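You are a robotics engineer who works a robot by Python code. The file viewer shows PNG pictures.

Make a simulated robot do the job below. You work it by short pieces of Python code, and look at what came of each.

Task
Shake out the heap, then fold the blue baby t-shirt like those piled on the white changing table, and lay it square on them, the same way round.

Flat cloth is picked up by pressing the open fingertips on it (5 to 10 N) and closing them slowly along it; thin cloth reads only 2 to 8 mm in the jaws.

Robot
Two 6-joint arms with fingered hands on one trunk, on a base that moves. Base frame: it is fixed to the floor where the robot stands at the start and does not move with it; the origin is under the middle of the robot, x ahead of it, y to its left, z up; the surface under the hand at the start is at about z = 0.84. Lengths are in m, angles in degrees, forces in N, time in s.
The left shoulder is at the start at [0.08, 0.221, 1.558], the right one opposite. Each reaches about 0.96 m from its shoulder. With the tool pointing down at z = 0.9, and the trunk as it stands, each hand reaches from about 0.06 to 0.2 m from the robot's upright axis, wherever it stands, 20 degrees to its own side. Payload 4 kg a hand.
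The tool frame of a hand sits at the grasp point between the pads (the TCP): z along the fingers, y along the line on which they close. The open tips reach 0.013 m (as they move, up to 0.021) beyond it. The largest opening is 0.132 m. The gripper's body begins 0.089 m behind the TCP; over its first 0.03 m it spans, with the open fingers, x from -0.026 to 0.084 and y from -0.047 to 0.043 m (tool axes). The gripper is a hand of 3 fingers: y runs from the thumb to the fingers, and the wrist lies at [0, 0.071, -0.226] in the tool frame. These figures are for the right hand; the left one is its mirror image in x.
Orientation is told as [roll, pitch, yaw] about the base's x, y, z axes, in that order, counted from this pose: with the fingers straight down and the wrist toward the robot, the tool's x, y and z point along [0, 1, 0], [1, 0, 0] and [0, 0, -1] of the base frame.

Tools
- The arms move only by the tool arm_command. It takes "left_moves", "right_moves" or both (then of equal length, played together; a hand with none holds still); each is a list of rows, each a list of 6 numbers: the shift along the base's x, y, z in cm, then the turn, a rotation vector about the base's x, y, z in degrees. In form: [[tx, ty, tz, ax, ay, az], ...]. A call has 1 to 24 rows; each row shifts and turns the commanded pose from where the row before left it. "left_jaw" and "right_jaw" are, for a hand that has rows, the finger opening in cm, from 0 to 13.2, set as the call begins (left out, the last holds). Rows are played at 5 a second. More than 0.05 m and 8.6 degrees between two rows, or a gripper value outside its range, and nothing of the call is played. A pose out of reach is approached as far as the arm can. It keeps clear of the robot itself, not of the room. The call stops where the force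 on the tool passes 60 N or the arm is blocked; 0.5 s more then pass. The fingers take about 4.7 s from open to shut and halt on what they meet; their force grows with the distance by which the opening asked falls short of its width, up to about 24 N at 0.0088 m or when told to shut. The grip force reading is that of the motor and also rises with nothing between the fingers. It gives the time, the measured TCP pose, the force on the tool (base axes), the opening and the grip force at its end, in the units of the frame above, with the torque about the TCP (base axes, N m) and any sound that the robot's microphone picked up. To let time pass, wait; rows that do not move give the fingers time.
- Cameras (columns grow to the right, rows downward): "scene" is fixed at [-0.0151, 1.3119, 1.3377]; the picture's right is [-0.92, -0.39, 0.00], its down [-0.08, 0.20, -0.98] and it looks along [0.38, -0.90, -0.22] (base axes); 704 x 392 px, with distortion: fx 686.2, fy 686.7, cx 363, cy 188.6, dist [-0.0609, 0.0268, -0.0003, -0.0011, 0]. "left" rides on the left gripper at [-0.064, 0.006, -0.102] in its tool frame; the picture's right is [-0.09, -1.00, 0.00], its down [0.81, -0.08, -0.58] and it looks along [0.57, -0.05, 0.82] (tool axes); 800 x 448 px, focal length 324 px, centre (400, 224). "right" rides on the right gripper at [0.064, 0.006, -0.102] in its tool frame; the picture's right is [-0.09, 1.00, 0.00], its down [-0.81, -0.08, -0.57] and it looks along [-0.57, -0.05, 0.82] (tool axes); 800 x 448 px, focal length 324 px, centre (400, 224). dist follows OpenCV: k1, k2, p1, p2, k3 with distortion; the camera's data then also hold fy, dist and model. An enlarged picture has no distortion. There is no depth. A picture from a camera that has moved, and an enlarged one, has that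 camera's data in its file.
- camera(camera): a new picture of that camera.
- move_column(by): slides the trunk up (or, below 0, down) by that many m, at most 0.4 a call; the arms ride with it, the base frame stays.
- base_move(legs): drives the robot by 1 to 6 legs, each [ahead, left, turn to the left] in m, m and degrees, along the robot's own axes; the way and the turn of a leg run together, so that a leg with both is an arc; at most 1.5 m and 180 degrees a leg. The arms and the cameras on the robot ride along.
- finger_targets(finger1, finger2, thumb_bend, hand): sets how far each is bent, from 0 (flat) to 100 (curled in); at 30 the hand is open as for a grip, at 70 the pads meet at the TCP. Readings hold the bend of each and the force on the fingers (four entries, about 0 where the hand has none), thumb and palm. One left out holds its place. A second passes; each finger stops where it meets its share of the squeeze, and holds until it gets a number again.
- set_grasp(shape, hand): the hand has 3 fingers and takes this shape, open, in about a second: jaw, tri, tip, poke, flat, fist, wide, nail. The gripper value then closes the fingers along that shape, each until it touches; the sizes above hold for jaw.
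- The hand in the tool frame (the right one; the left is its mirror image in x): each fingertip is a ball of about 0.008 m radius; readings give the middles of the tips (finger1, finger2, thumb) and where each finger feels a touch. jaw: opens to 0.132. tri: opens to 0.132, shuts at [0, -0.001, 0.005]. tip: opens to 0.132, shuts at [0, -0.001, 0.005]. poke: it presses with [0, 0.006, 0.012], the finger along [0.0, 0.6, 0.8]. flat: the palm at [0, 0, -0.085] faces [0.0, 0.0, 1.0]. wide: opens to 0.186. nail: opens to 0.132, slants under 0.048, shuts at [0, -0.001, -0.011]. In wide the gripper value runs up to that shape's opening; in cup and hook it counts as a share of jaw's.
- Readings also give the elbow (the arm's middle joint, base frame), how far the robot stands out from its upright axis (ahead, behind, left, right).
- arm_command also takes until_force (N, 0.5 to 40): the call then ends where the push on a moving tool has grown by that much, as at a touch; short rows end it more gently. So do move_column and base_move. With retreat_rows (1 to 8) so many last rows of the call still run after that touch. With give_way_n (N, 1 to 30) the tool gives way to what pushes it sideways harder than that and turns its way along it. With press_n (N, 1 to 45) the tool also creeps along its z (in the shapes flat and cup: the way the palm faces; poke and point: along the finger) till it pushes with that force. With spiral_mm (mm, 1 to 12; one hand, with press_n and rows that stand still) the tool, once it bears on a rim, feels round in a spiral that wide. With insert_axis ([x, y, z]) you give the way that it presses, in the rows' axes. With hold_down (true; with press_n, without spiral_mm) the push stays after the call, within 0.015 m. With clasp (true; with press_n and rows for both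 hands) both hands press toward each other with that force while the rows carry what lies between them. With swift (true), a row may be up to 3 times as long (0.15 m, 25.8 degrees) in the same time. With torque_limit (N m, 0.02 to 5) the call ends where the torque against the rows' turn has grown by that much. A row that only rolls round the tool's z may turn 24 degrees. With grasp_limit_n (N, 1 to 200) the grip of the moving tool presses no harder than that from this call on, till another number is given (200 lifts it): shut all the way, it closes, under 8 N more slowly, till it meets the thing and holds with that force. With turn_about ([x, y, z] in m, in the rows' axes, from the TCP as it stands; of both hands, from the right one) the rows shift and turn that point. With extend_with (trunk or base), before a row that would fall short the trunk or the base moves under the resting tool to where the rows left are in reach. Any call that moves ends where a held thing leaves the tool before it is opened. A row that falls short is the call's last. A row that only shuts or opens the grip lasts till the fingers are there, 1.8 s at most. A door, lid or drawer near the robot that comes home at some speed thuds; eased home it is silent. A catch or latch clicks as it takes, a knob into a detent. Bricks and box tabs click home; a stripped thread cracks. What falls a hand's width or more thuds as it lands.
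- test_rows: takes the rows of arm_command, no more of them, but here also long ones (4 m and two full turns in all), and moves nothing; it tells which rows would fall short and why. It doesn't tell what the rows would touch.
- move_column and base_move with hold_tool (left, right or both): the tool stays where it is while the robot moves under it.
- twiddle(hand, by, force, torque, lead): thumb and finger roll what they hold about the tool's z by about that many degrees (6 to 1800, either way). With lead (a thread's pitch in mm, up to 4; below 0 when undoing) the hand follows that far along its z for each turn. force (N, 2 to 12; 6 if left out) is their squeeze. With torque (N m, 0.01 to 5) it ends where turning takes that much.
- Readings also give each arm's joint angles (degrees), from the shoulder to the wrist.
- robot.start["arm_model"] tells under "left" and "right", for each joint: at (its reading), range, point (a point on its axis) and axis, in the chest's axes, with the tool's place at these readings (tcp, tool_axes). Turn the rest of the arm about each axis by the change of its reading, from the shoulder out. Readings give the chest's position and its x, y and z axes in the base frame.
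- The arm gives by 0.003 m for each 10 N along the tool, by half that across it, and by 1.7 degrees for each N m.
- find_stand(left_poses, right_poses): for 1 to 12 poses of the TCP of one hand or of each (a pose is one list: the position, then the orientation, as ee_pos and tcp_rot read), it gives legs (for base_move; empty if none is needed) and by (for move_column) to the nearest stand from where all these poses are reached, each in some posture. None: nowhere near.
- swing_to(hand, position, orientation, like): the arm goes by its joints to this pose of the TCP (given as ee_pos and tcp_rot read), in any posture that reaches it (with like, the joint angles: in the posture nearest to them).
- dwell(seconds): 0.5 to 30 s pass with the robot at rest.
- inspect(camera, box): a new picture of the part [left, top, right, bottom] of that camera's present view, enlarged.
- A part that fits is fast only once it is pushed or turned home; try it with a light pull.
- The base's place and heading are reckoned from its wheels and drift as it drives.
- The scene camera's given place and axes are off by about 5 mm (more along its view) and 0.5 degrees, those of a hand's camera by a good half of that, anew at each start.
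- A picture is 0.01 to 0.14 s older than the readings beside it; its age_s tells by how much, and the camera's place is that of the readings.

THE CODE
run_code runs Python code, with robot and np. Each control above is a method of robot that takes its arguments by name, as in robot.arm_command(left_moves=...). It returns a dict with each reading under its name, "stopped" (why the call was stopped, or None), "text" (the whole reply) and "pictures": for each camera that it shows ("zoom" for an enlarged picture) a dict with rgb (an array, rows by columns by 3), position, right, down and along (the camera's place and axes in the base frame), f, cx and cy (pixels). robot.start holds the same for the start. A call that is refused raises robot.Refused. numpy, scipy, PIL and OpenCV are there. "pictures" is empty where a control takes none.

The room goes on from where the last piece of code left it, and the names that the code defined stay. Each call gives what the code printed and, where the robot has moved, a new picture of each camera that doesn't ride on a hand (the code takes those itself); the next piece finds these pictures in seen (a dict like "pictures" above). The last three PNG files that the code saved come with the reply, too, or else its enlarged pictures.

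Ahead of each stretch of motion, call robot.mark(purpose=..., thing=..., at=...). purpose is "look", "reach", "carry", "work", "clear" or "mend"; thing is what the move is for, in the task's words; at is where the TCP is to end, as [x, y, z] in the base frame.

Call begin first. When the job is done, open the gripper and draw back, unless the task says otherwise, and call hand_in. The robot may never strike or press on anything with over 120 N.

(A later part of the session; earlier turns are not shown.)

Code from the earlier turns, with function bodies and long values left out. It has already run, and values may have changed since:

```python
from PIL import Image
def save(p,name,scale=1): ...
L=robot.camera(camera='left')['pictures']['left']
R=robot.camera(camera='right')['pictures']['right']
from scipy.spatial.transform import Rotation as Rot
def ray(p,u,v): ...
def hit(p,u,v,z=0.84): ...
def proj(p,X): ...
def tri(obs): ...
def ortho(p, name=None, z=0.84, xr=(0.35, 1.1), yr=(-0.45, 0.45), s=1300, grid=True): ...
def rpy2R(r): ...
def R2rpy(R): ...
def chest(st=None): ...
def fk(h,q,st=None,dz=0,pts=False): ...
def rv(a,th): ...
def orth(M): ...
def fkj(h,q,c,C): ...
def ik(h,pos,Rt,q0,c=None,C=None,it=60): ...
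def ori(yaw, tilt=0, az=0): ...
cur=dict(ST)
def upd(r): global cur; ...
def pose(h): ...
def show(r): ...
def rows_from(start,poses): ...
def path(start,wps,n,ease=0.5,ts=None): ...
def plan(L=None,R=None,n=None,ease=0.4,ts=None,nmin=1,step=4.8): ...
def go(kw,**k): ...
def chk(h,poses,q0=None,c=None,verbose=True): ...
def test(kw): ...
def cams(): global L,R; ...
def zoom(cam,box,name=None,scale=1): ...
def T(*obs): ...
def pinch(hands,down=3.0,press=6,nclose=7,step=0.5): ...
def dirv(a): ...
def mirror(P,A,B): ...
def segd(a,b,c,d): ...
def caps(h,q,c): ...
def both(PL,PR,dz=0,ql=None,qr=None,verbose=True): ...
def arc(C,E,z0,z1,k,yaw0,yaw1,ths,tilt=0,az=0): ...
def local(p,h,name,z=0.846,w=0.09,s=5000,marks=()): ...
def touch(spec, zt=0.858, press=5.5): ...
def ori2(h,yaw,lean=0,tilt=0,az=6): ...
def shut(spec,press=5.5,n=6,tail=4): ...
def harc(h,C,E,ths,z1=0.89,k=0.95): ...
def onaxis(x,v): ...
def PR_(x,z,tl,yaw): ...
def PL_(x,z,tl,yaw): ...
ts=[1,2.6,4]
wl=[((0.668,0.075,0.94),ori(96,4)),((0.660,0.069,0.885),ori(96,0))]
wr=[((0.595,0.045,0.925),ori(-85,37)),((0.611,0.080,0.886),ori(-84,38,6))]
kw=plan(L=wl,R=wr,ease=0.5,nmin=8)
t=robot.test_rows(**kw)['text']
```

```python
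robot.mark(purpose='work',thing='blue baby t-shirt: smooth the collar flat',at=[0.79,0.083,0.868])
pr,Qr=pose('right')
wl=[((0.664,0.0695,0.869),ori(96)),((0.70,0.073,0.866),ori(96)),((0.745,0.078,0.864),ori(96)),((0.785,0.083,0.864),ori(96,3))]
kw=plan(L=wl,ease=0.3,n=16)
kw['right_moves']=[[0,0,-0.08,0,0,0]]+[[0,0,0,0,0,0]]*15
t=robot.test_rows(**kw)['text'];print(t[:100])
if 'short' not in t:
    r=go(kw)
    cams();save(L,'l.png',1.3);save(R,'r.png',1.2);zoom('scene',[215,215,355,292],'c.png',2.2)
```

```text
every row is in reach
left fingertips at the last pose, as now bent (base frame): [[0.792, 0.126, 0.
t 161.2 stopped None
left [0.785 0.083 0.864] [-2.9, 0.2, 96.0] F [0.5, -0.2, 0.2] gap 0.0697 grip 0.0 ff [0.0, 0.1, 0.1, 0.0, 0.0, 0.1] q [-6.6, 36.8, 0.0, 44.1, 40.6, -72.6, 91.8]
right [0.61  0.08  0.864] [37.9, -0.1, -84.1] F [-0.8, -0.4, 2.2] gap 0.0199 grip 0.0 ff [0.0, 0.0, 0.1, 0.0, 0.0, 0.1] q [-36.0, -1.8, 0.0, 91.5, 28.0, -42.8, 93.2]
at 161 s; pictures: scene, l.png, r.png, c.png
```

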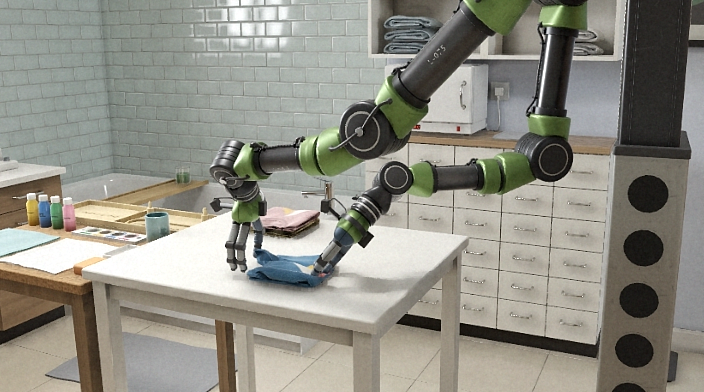

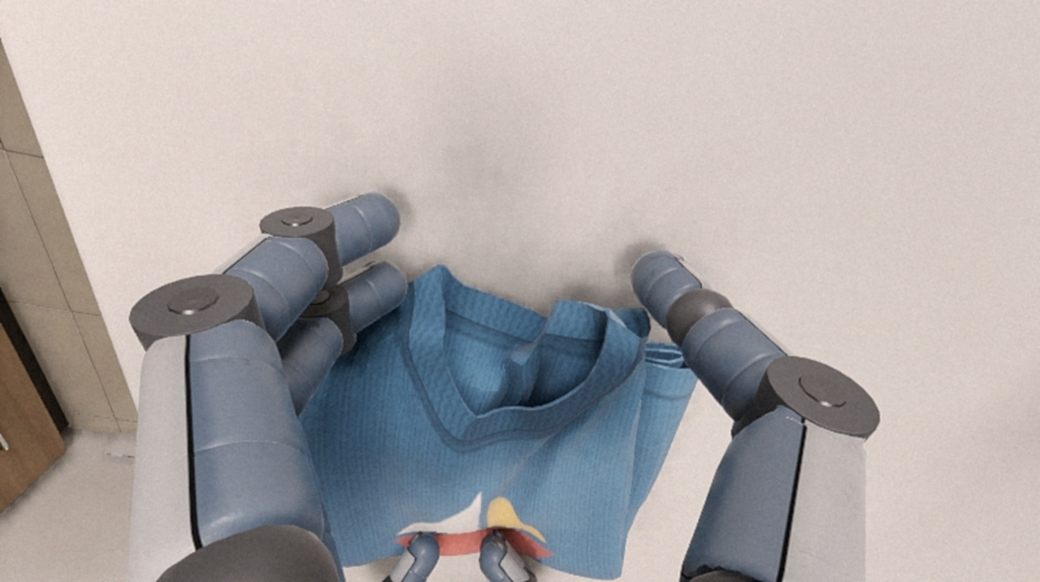

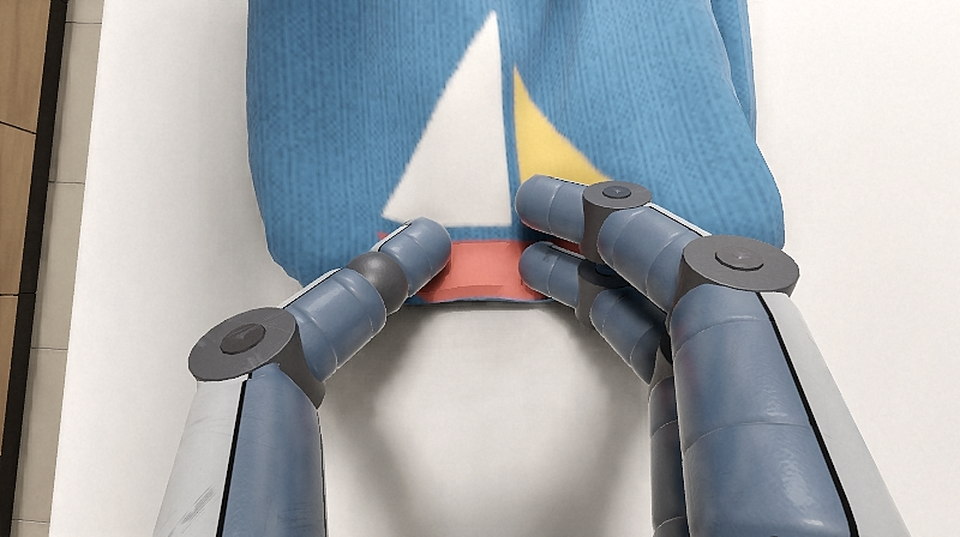

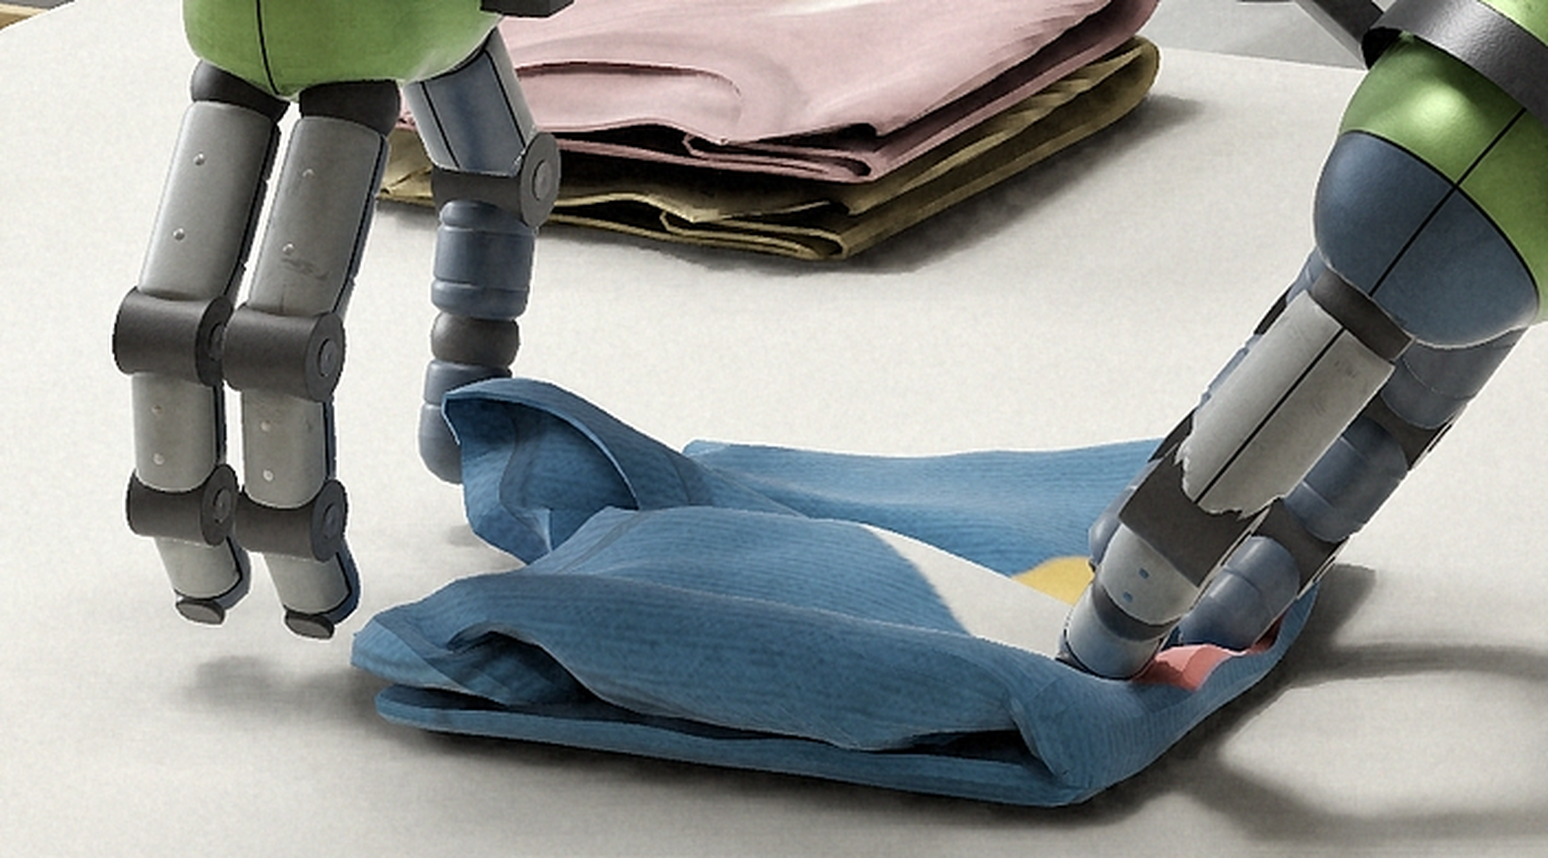

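```python
wl=[((0.795,0.084,0.895),ori(96,5)),((0.77,0.082,0.945),ori(96,10)),((0.73,0.078,0.965),ori(96,12))]
kw=plan(L=wl,ease=0.4,nmin=8)
r=go(kw)
cams();save(L,'l.png',1.5)
ortho(L,'a.png',z=0.860,xr=(0.56,0.81),yr=(-0.05,0.2),s=4000)
ZS13=zoom('scene',[235,238,335,295],'c.png',2.2)
```

```text
t 163.2 stopped None
left [0.73  0.077 0.965] [-12.0, 1.3, 95.9] F [0.7, 0.3, 0.0] gap 0.0697 grip 0.0 ff [0.0, 0.0, 0.1, 0.1, 0.1, 0.1] q [-8.4, 19.6, 0.0, 88.0, 37.0, -85.2, 104.4]
right [0.61  0.08  0.864] [37.9, -0.1, -84.1] F [-0.9, -0.5, 2.0] gap 0.0206 grip 0.0 ff [0.1, 0.0, 0.0, 0.0, 0.1, 0.1] q [-36.0, -1.8, 0.0, 91.3, 28.2, -42.8, 93.1]
at 163 s; pictures: scene, l.png, a.png, c.png
```

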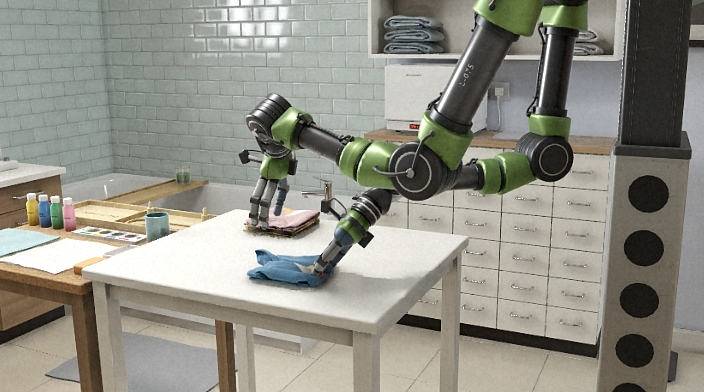

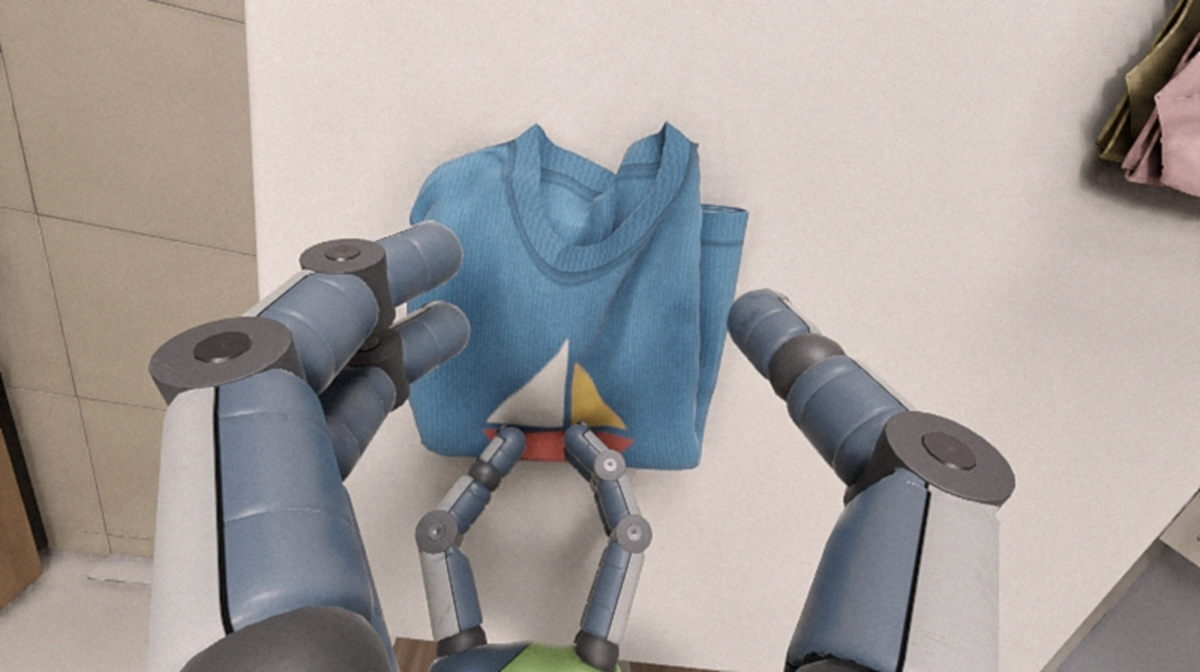

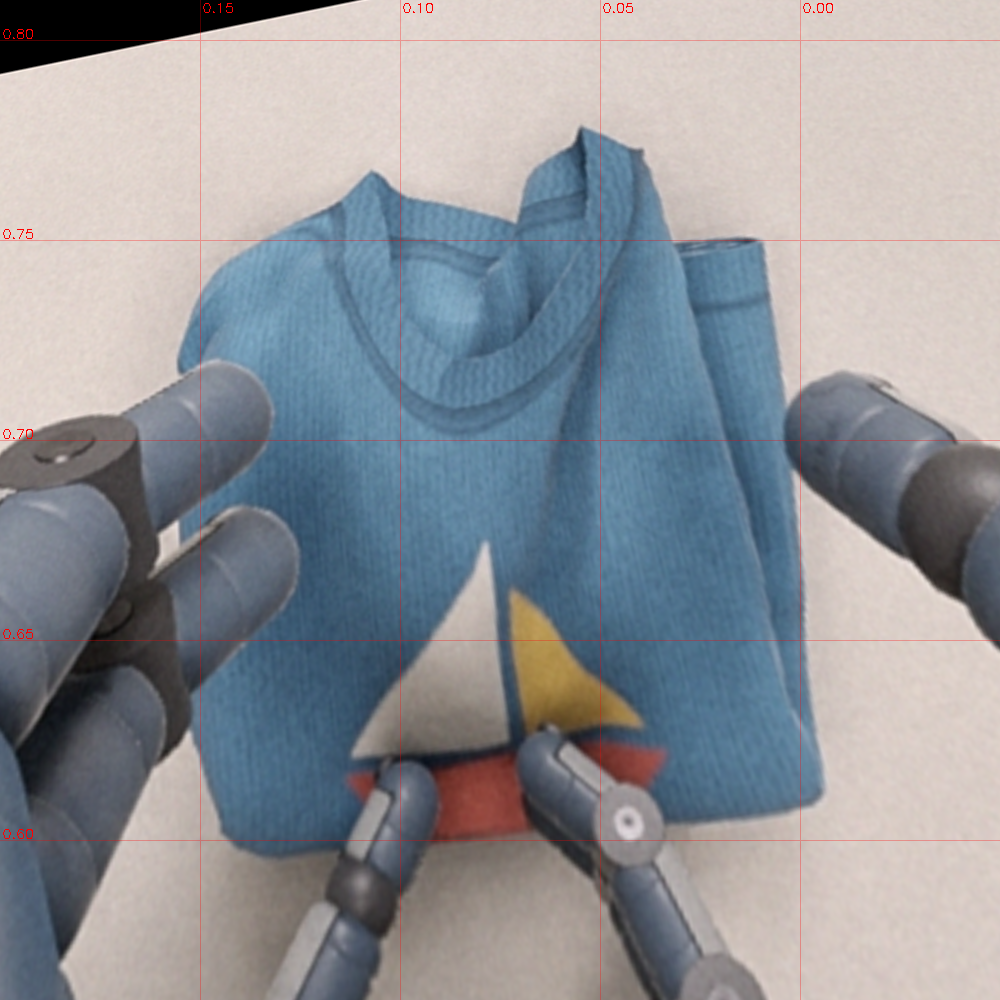

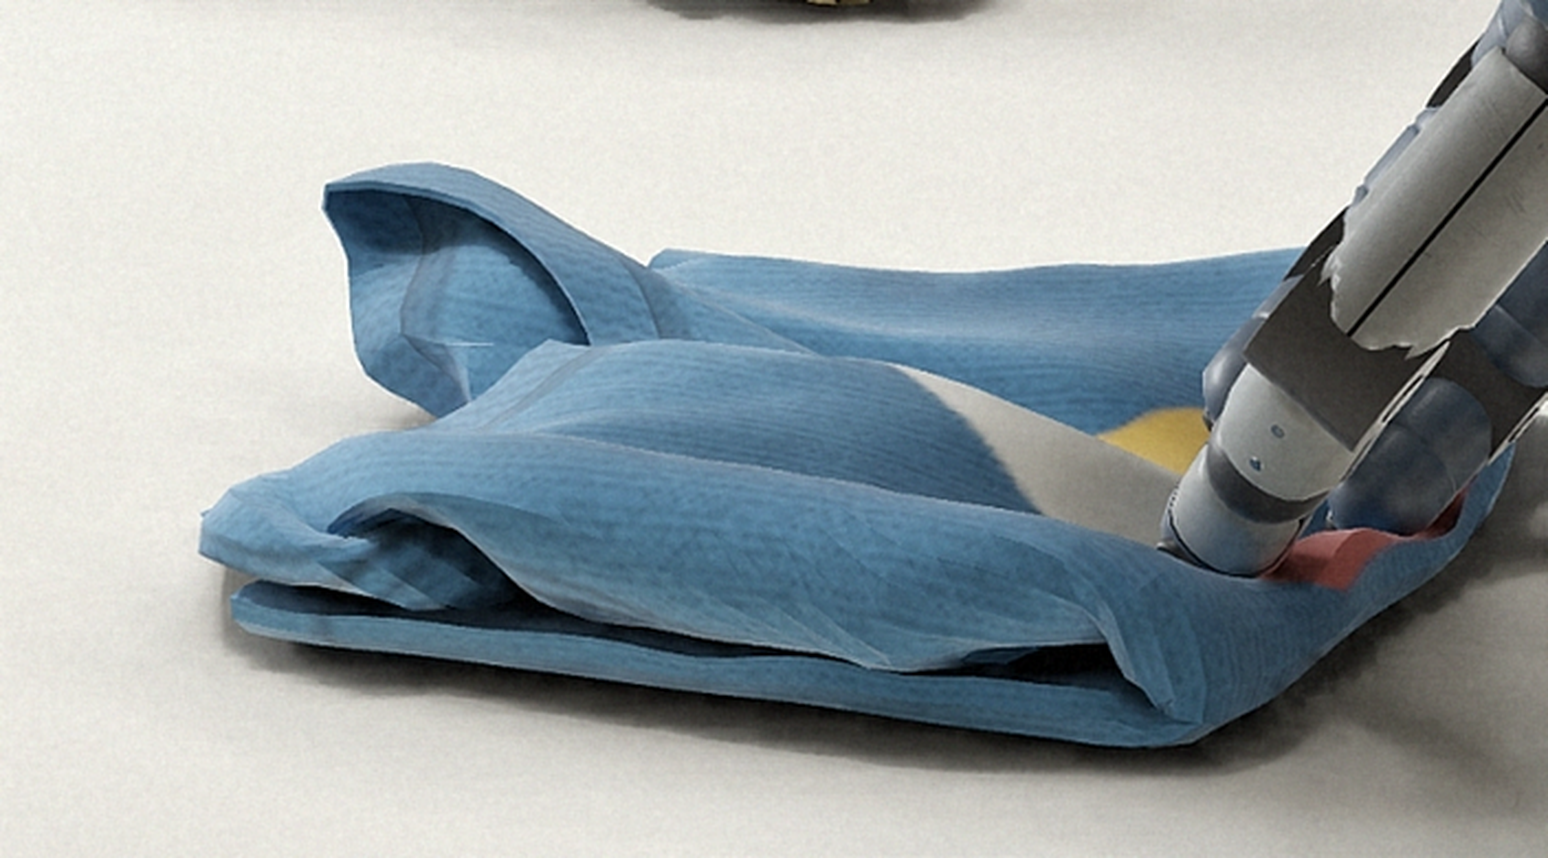

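```python
Q=ori(96,15,96)
wl=[((0.742,0.112,0.915),Q),((0.744,0.115,0.878),Q)]
both(wl+[((0.752,0.04,0.875),Q)],[pose('right')]*3)
kw=plan(L=wl,ease=0.4,nmin=6)
robot.mark(purpose='work',thing='blue baby t-shirt: smooth the right shoulder flat',at=[0.752,0.04,0.875])
r=go(kw)
wl=[((0.748,0.08,0.876),Q),((0.752,0.042,0.874),Q),((0.753,0.03,0.885),Q),((0.745,0.04,0.93),ori(96,10,60)),((0.73,0.07,0.965),ori(96,12))]
kw=plan(L=wl,ease=0.3,n=20,ts=[1.3,2.6,3.1,3.9,4.6])
t=robot.test_rows(**kw)['text'];print(t[:100])
if 'short' not in t:
    r=go(kw)
    cams();save(L,'l.png',1.5)
    ortho(L,'a.png',z=0.860,xr=(0.56,0.81),yr=(-0.05,0.2),s=4000)
    ZS13=zoom('scene',[235,238,335,295],'c.png',2.2)
```

```text
[0.742 0.112 0.915] [-10  31  63  24 -88 107] 0.0 | [0.61  0.08  0.864] [-36  -1  91  29 -43  93] 0.0 | clear 0.087 fing-cam
[0.744 0.115 0.878] [-10  32  56  24 -82 103] 0.0 | [0.61  0.08  0.864] [-36  -1  91  29 -43  93] 0.0 | clear 0.084 wrist-cam
[0.752 0.04  0.875] [-17  39  44  24 -74 108] 0.0 | [0.61  0.08  0.864] [-36  -1  91  29 -43  93] 0.0 | clear 0.079 fore-fore
t 165.0 stopped None
left [0.744 0.115 0.878] [-0.1, -14.9, 95.9] F [0.9, -0.7, -0.5] gap 0.0697 grip 0.1 ff [0.0, 0.0, 0.1, 0.0, 0.1, 0.1] q [-9.7, 31.2, 0.0, 58.0, 24.3, -82.6, 103.7]
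right [0.61  0.08  0.864] [37.8, -0.1, -84.1] F [-1.3, -1.0, 2.4] gap 0.0197 grip 0.0 ff [0.1, 0.0, 0.0, 0.0, 0.0, 0.1] q [-36.0, -1.8, 0.0, 91.5, 28.0, -42.9, 93.3]
every row is in reach
left fingertips at the last pose, as now bent (base frame): [[0.738, 0.114, 0.
t 169.6 stopped None
left [0.73  0.07  0.965] [-12.0, 1.2, 96.1] F [0.5, -0.3, -0.2] gap 0.0695 grip 0.1 ff [0.0, 0.1, 0.1, 0.0, 0.0, 0.0] q [-9.4, 19.7, 0.0, 87.8, 36.4, -84.6, 105.3]
right [0.61  0.08  0.864] [37.9, -0.1, -84.1] F [-1.3, -0.6, 2.6] gap 0.0197 grip 0.1 ff [0.0, 0.0, 0.1, 0.0, 0.0, 0.1] q [-36.0, -1.8, 0.0, 91.4, 28.1, -42.8, 93.2]
at 170 s; pictures: scene, l.png, a.png, c.png
```

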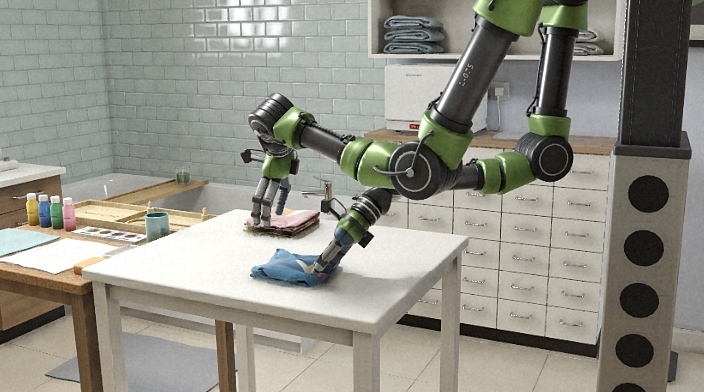

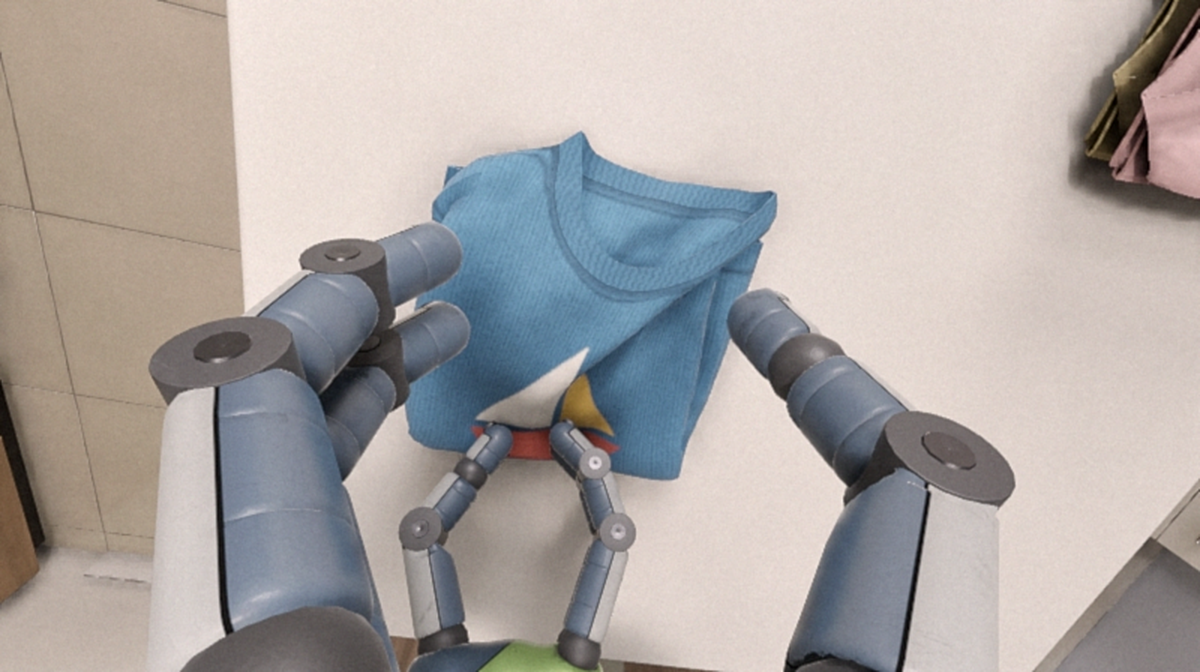

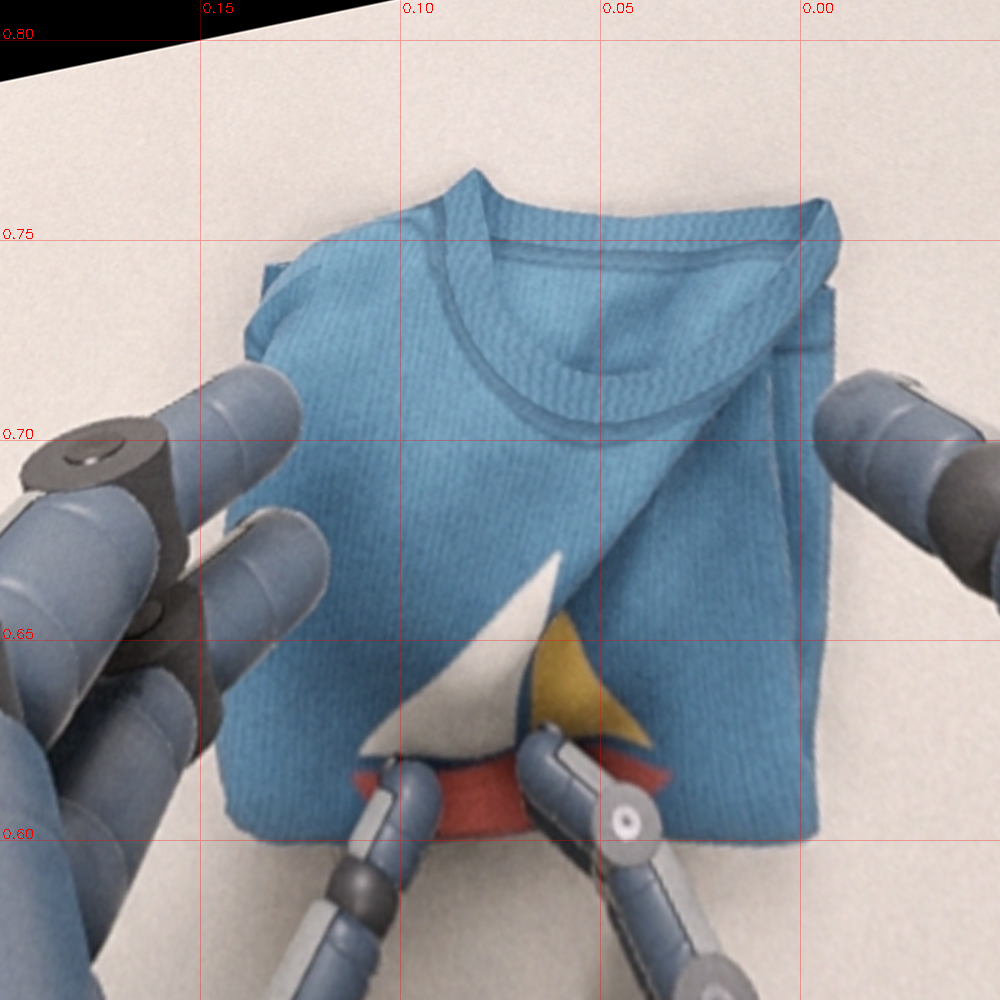

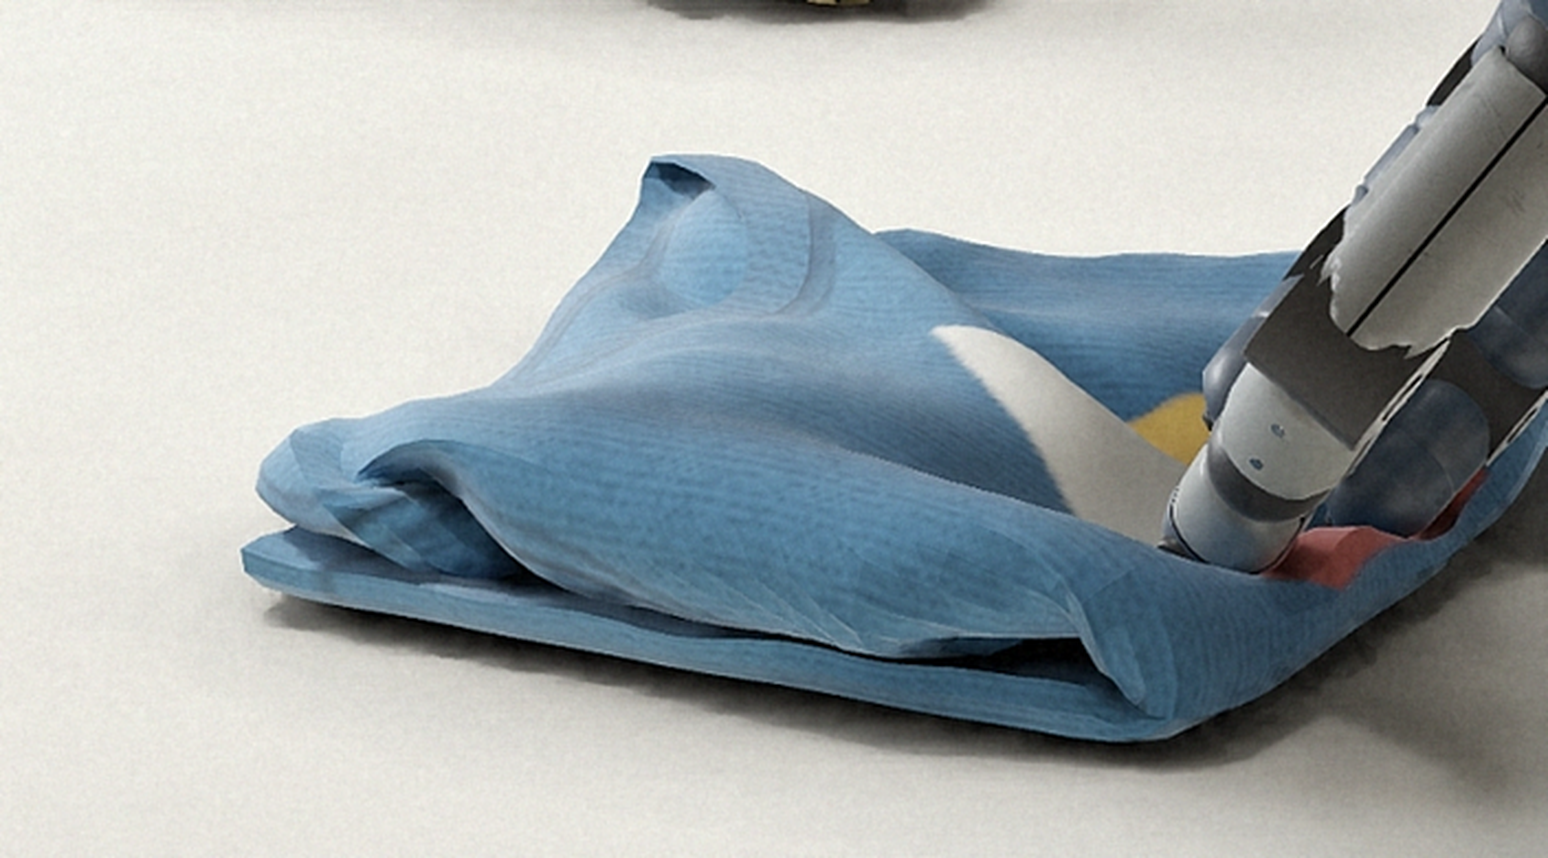

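```python
cams()
save(L,'a.png',1.5);save(R,'b.png',1.5)
Z=zoom('scene',[220,190,430,308],'c.png',1.5)
```

```text
at 170 s; pictures: a.png, b.png, c.png
```

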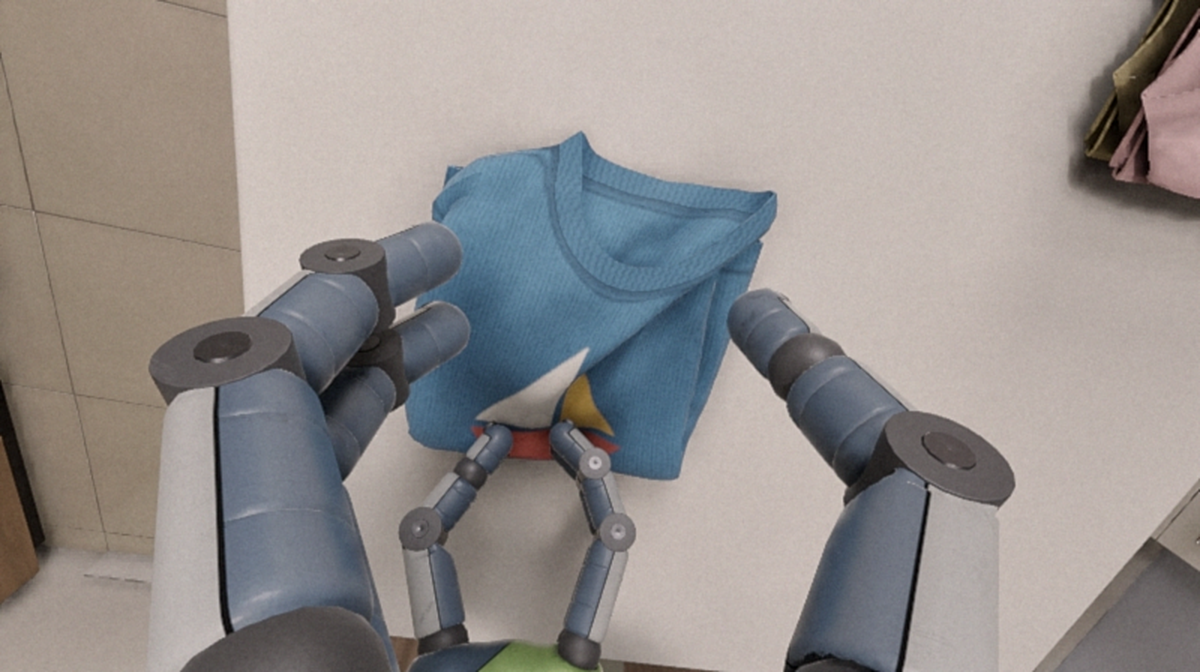

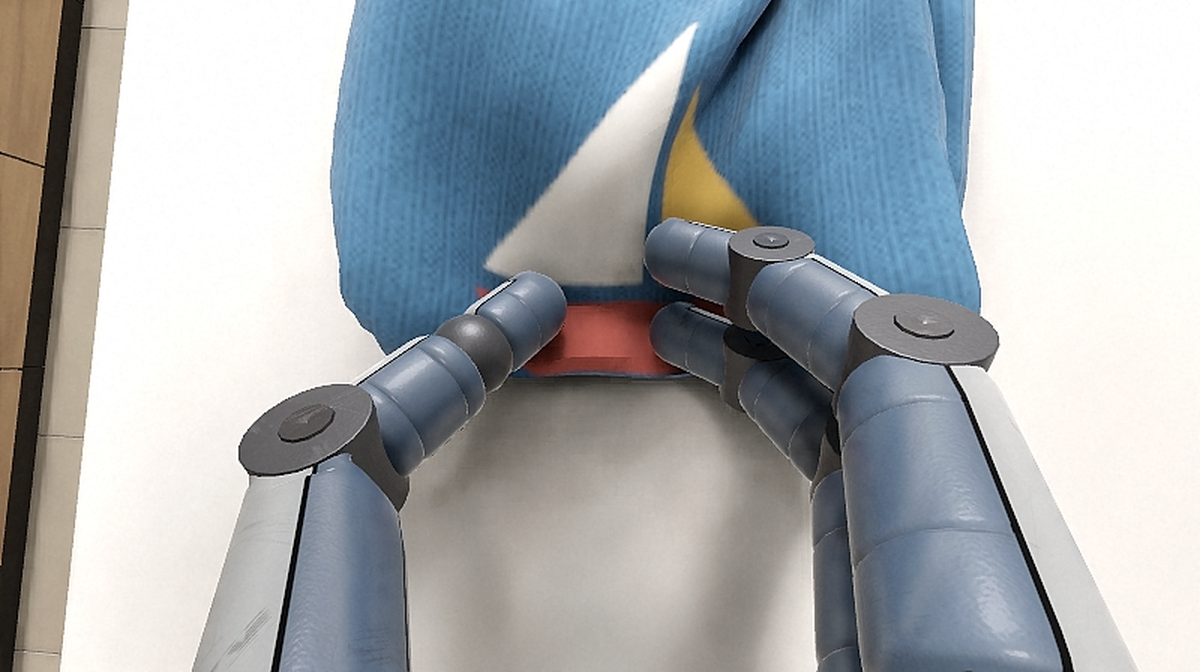

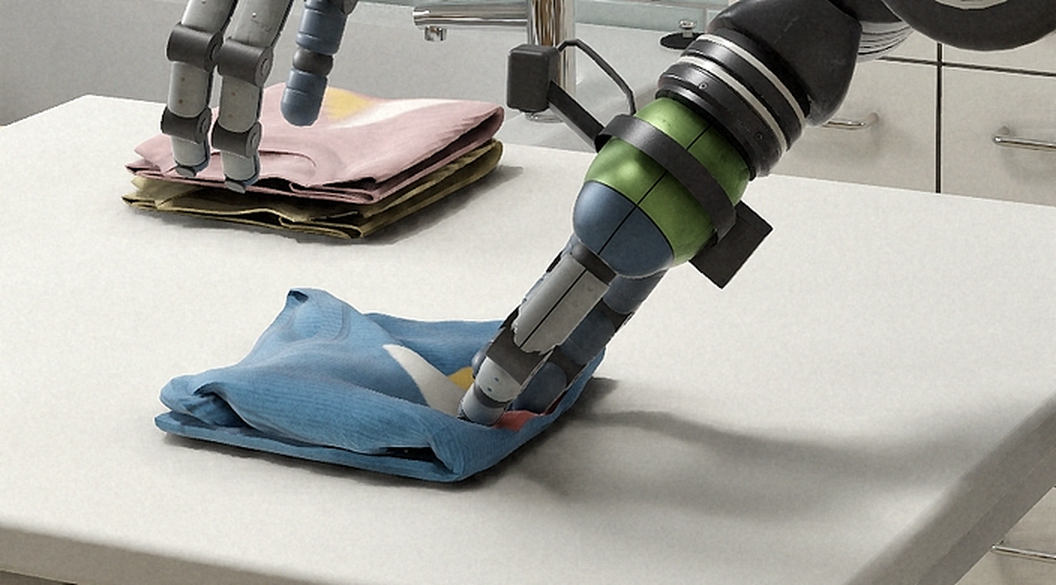

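```python
Z1=zoom('left',[260,70,540,330],'a.png',1.3)
ortho(L,'b.png',z=0.862,xr=(0.56,0.82),yr=(-0.08,0.2),s=3500)
Z2=zoom('scene',[240,195,350,300],'c.png',1.5)
print(Z1['rgb'].shape,Z2['rgb'].shape)
```

```text
(448, 800, 3) (390, 704, 3)
at 170 s; pictures: a.png, b.png, c.png
```

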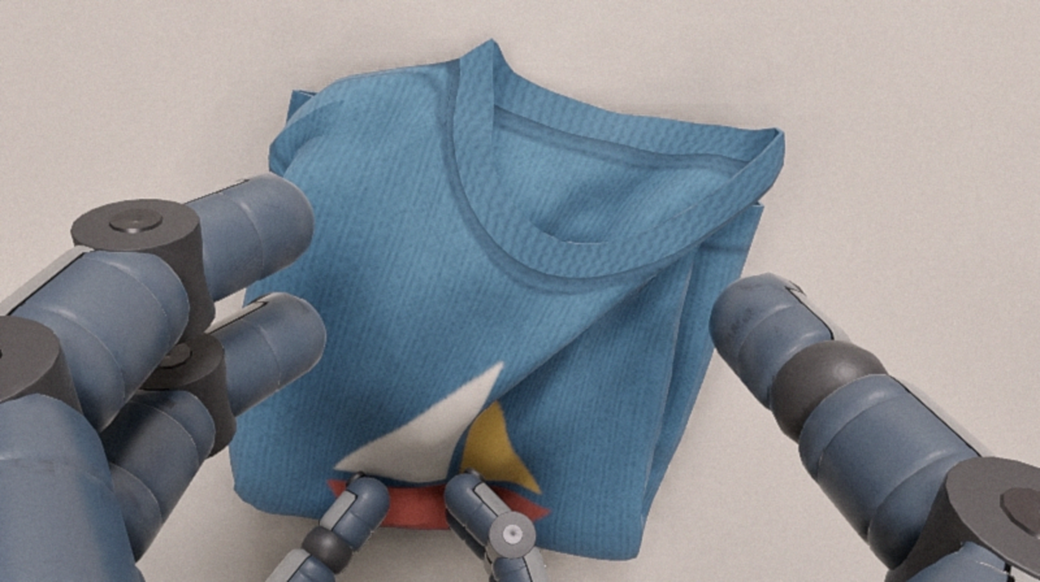

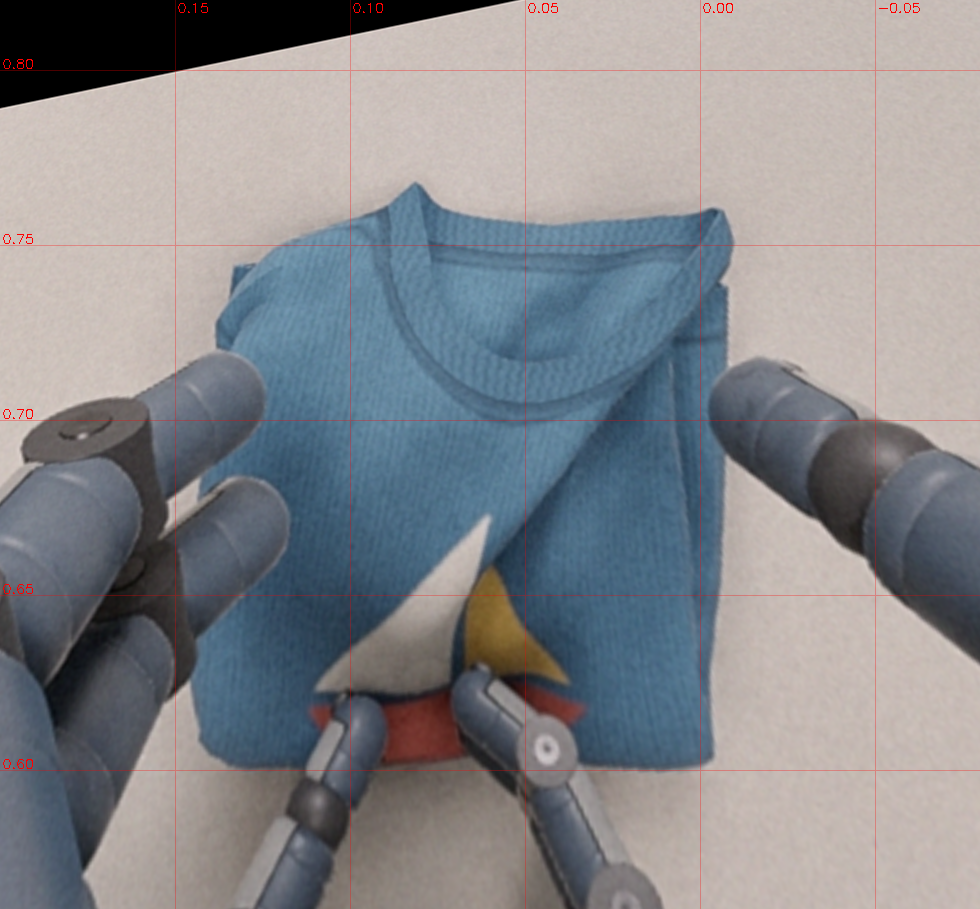

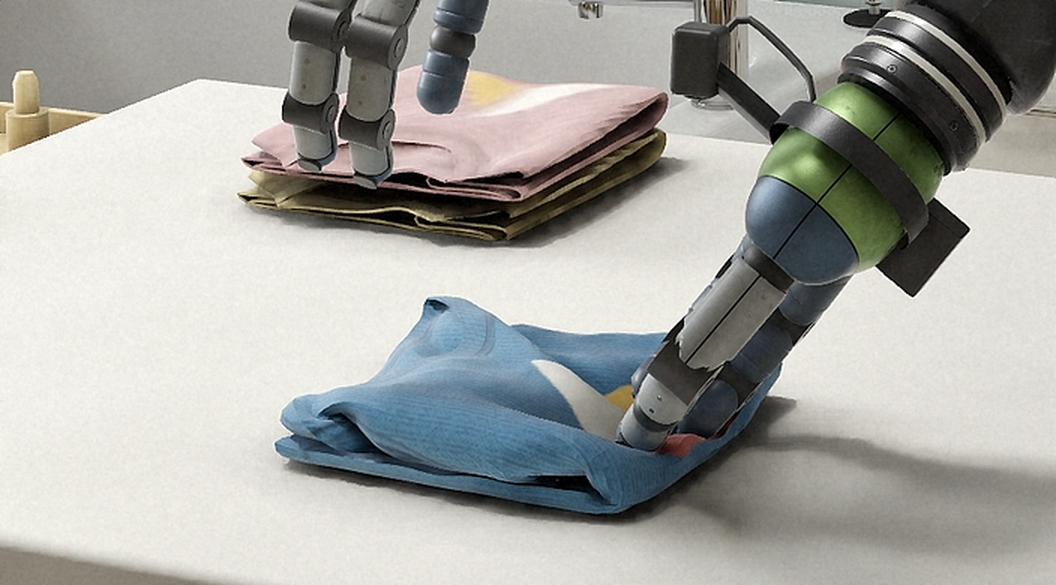

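```python
a=ortho(L,None,z=0.846,xr=(0.57,0.80),yr=(-0.05,0.19),s=3000)
b=ortho(R,None,z=0.846,xr=(0.57,0.80),yr=(-0.05,0.19),s=3000)
Image.fromarray(np.hstack([a,b])).save('a.png')
print(L['position'],R['position'])
# feasibility of pinch poses and leaned carry poses
for lean,tilt in((3,0),(12,0),(30,0),(45,0),(45,15)):
    print(lean,tilt)
    both([((0.68,0.125,0.86),ori2('left',90,lean,tilt,0))],[((0.68,0.009,0.86),ori2('right',-90,lean,tilt,0))])
print(np.round(ori2('left',90,30,0,0),2));print(np.round(ori2('right',-90,30,0,0),2))
```

```text
[0.769 0.082 1.078] [0.599 0.073 0.983]
3 0
[0.68  0.125 0.86 ] [ -3  22  68  40 -90  94] 0.0 | [0.68  0.009 0.86 ] [-17  26  61  40 -79 103] 0.0 | clear 0.020 wrist-wrist
12 0
[0.68  0.125 0.86 ] [ -3  29  56  41 -94  97] 0.0 | [0.68  0.009 0.86 ] [-16  34  48  42 -82 104] 0.0 | clear 0.020 wrist-wrist
30 0
[0.68  0.125 0.86 ] [ -2  49  16  41 -90  94] 1.0 | [0.68  0.009 0.86 ] [-15  50  16  46 -81 102] 2.1 | clear 0.026 wrist-wrist
45 0
[0.68  0.125 0.86 ] [ -2  49  16  42 -94 100] 4.9 | [0.68  0.009 0.86 ] [-13  49  16  48 -85 108] 5.8 | clear 0.036 wrist-wrist
45 15
[0.68  0.125 0.86 ] [ -2  49  16  41 -90  94] 1.0 | [0.68  0.009 0.86 ] [-15  50  16  46 -81 102] 2.1 | clear 0.026 wrist-wrist
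[[-0.87  0.   -0.5 ]
 [ 0.    1.    0.  ]
 [ 0.5   0.   -0.87]]
[[ 0.87  0.   -0.5 ]
 [ 0.   -1.   -0.  ]
 [-0.5   0.   -0.87]]
at 170 s; pictures: a.png
```

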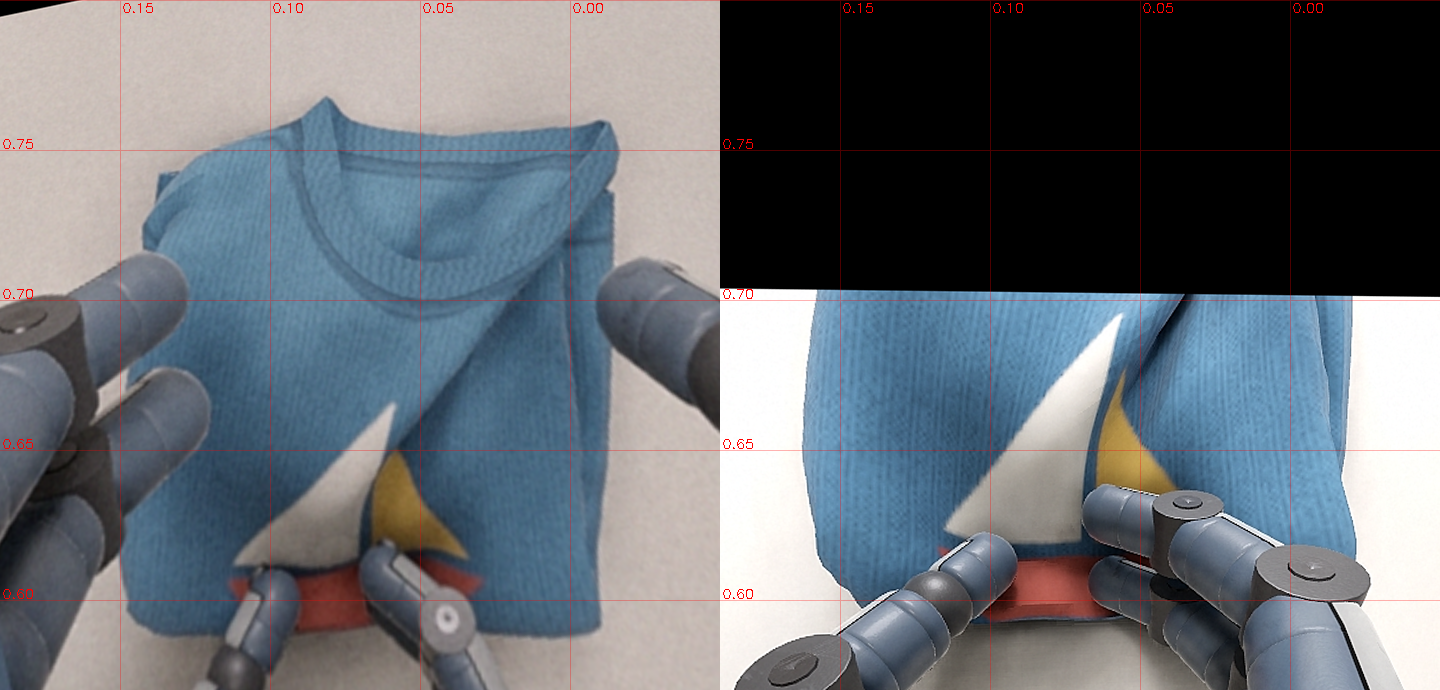

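```python
def oriS(h,lean=0,tilt=0,head=0):
    s=1 if h=='left' else -1
    Q=ori(90*s,lean,-90*s)
    Q=rv(np.array([0,-1.,0]),np.radians(tilt))@Q
    return rv(np.array([0,0,1.]),np.radians(head))@Q
print(np.round(oriS('left',30,10),2))
for lean,tilt in((3,0),(3,8),(12,0),(12,8),(30,0),(45,0),(45,15)):
    print(lean,tilt)
    both([((0.68,0.125,0.86),oriS('left',lean,tilt))],[((0.68,0.005,0.86),oriS('right',lean,tilt))])
print('carry')
for lean,tilt in((12,0),(30,0),(45,0),(45,15),(45,-15)):
    both([((0.66,0.06,1.02),oriS('left',lean,tilt))],[((0.66,-0.06,1.02),oriS('right',lean,tilt))])
print('place')
for lean,tilt in((12,0),(30,0),(45,0),(45,15),(45,-15)):
    both([((0.60,0.06,0.89),oriS('left',lean,tilt))],[((0.60,-0.06,0.89),oriS('right',lean,tilt))])
```

```text
[[-0.98  0.09  0.15]
 [ 0.    0.87 -0.5 ]
 [-0.17 -0.49 -0.85]]
3 0
[0.68  0.125 0.86 ] [ -2  19  71  43 -89  91] 0.0 | [0.68  0.005 0.86 ] [-16  23  65  42 -78 101] 0.0 | clear 0.038 wrist-wrist
3 8
[0.68  0.125 0.86 ] [ -2  14  78  43 -85  87] 0.0 | [0.68  0.005 0.86 ] [-17  18  73  41 -73  98] 0.0 | clear 0.038 wrist-wrist
12 0
[0.68  0.125 0.86 ] [  2  20  67  52 -90  87] 0.0 | [0.68  0.005 0.86 ] [-12  22  64  52 -78  95] 0.0 | clear 0.057 fing-fing
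12 8
[0.68  0.125 0.86 ] [  2  15  74  52 -87  82] 0.0 | [0.68  0.005 0.86 ] [-13  17  71  51 -74  91] 0.0 | clear 0.057 fing-fing
30 0
[0.68  0.125 0.86 ] [  9  23  55  69 -94  75] 0.0 | [0.68  0.005 0.86 ] [ -6  22  56  71 -81  81] 0.0 | clear 0.080 tip-tip
45 0
[0.68  0.125 0.86 ] [ 13  31  31  80 -99  62] 0.0 | [0.68  0.005 0.86 ] [ -2  27  38  86 -86  66] 0.0 | clear 0.084 tip-tip
45 15
[0.68  0.125 0.86 ] [ 13  24  44  81 -99  51] 0.0 | [0.68  0.005 0.86 ] [ -2  21  49  87 -85  55] 0.0 | clear 0.084 tip-tip
carry
[0.66 0.06 1.02] [  -5   19   96   53 -101  113] 0.0 | [ 0.66 -0.06  1.02] [  -5   19   96   53 -101  113] 0.0 | clear 0.057 fing-fing
[0.66 0.06 1.02] [  2  17  91  71 -97 106] 0.0 | [ 0.66 -0.06  1.02] [  2  17  91  71 -97 106] 0.0 | clear 0.080 tip-tip
[0.66 0.06 1.02] [  6  16  83  86 -96  99] 0.0 | [ 0.66 -0.06  1.02] [  6  16  83  86 -97  99] 0.0 | clear 0.084 tip-tip
[0.66 0.06 1.02] [  6  12  89  86 -96  85] 0.0 | [ 0.66 -0.06  1.02] [  6  12  89  86 -96  85] 0.0 | clear 0.084 tip-tip
[0.66 0.06 1.02] [  5  21  76  86 -97 111] 0.0 | [ 0.66 -0.06  1.02] [  5  21  76  86 -97 111] 0.0 | clear 0.084 tip-tip
place
[0.6  0.06 0.89] [ -6   7  90  52 -90  99] 0.0 | [ 0.6  -0.06  0.89] [ -6   7  90  52 -90  99] 0.0 | clear 0.057 fing-fing
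[0.6  0.06 0.89] [  2   7  83  70 -91  89] 0.0 | [ 0.6  -0.06  0.89] [  2   7  83  70 -92  89] 0.0 | clear 0.080 tip-tip
[0.6  0.06 0.89] [  7   9  72  84 -96  80] 0.0 | [ 0.6  -0.06  0.89] [  7   9  72  84 -96  80] 0.0 | clear 0.084 tip-tip
[0.6  0.06 0.89] [  7   4  76  84 -95  65] 0.0 | [ 0.6  -0.06  0.89] [  7   4  76  84 -95  65] 0.0 | clear 0.084 tip-tip
[0.6  0.06 0.89] [  6  14  64  84 -96  92] 0.0 | [ 0.6  -0.06  0.89] [  6  14  64  84 -96  92] 0.0 | clear 0.084 tip-tip
at 170 s; pictures: none, as the robot has not moved
```

```python
XP=0.683
QL=oriS('left',3,4);QR=oriS('right',3,4)
pl,Ql=pose('left');pr,Qr=pose('right')
from scipy.spatial.transform import Slerp
def sl(A,B,t): return Slerp([0,1],Rot.from_matrix([A,B]))(t).as_matrix()
WL=[((0.722,0.105,0.965),sl(Ql,QL,0.25)),((0.70,0.134,0.94),sl(Ql,QL,0.7)),((XP,0.136,0.895),QL)]
WR=[((0.612,0.066,0.90),sl(Qr,QR,0.12)),((0.655,0.012,0.918),sl(Qr,QR,0.62)),((XP,-0.004,0.895),QR)]
both(WL,WR)
kw=plan(L=WL,R=WR,nmin=9)
print(np.round(np.array(kw['right_moves']),1));test(kw)
```

```text
[0.722 0.105 0.965] [ -5  20  87  39 -89 102] 0.0 | [0.612 0.066 0.9  ] [-33  -1  98  28 -53  97] 0.0 | clear 0.049 fing-cam
[0.7   0.134 0.94 ] [ -1  18  86  42 -94  97] 0.0 | [0.655 0.012 0.918] [-20  10  93  36 -75 101] 0.0 | clear 0.055 fing-fing
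[0.683 0.136 0.895] [  0  17  80  43 -92  92] 0.0 | [ 0.683 -0.004  0.895] [-15  20  76  41 -81 102] 0.0 | clear 0.058 wrist-wrist
[[ 0.  -0.6  1.9  0.1  1.8 -0.2]
 [ 0.1 -0.8  1.7  0.1  2.3 -0.3]
 [ 0.6 -1.3  0.8  0.2  4.4 -0.6]
 [ 1.3 -1.8  0.6  0.2  4.8 -0.7]
 [ 1.6 -1.6  0.4  0.2  5.  -0.7]
 [ 1.2 -1.  -0.   0.2  4.8 -0.7]
 [ 1.  -0.7 -0.6  0.2  4.4 -0.6]
 [ 0.8 -0.4 -0.8  0.1  3.7 -0.5]
 [ 0.6 -0.2 -0.8  0.1  2.9 -0.4]]
9 rows: every row is in reach
at 170 s; pictures: scene
```

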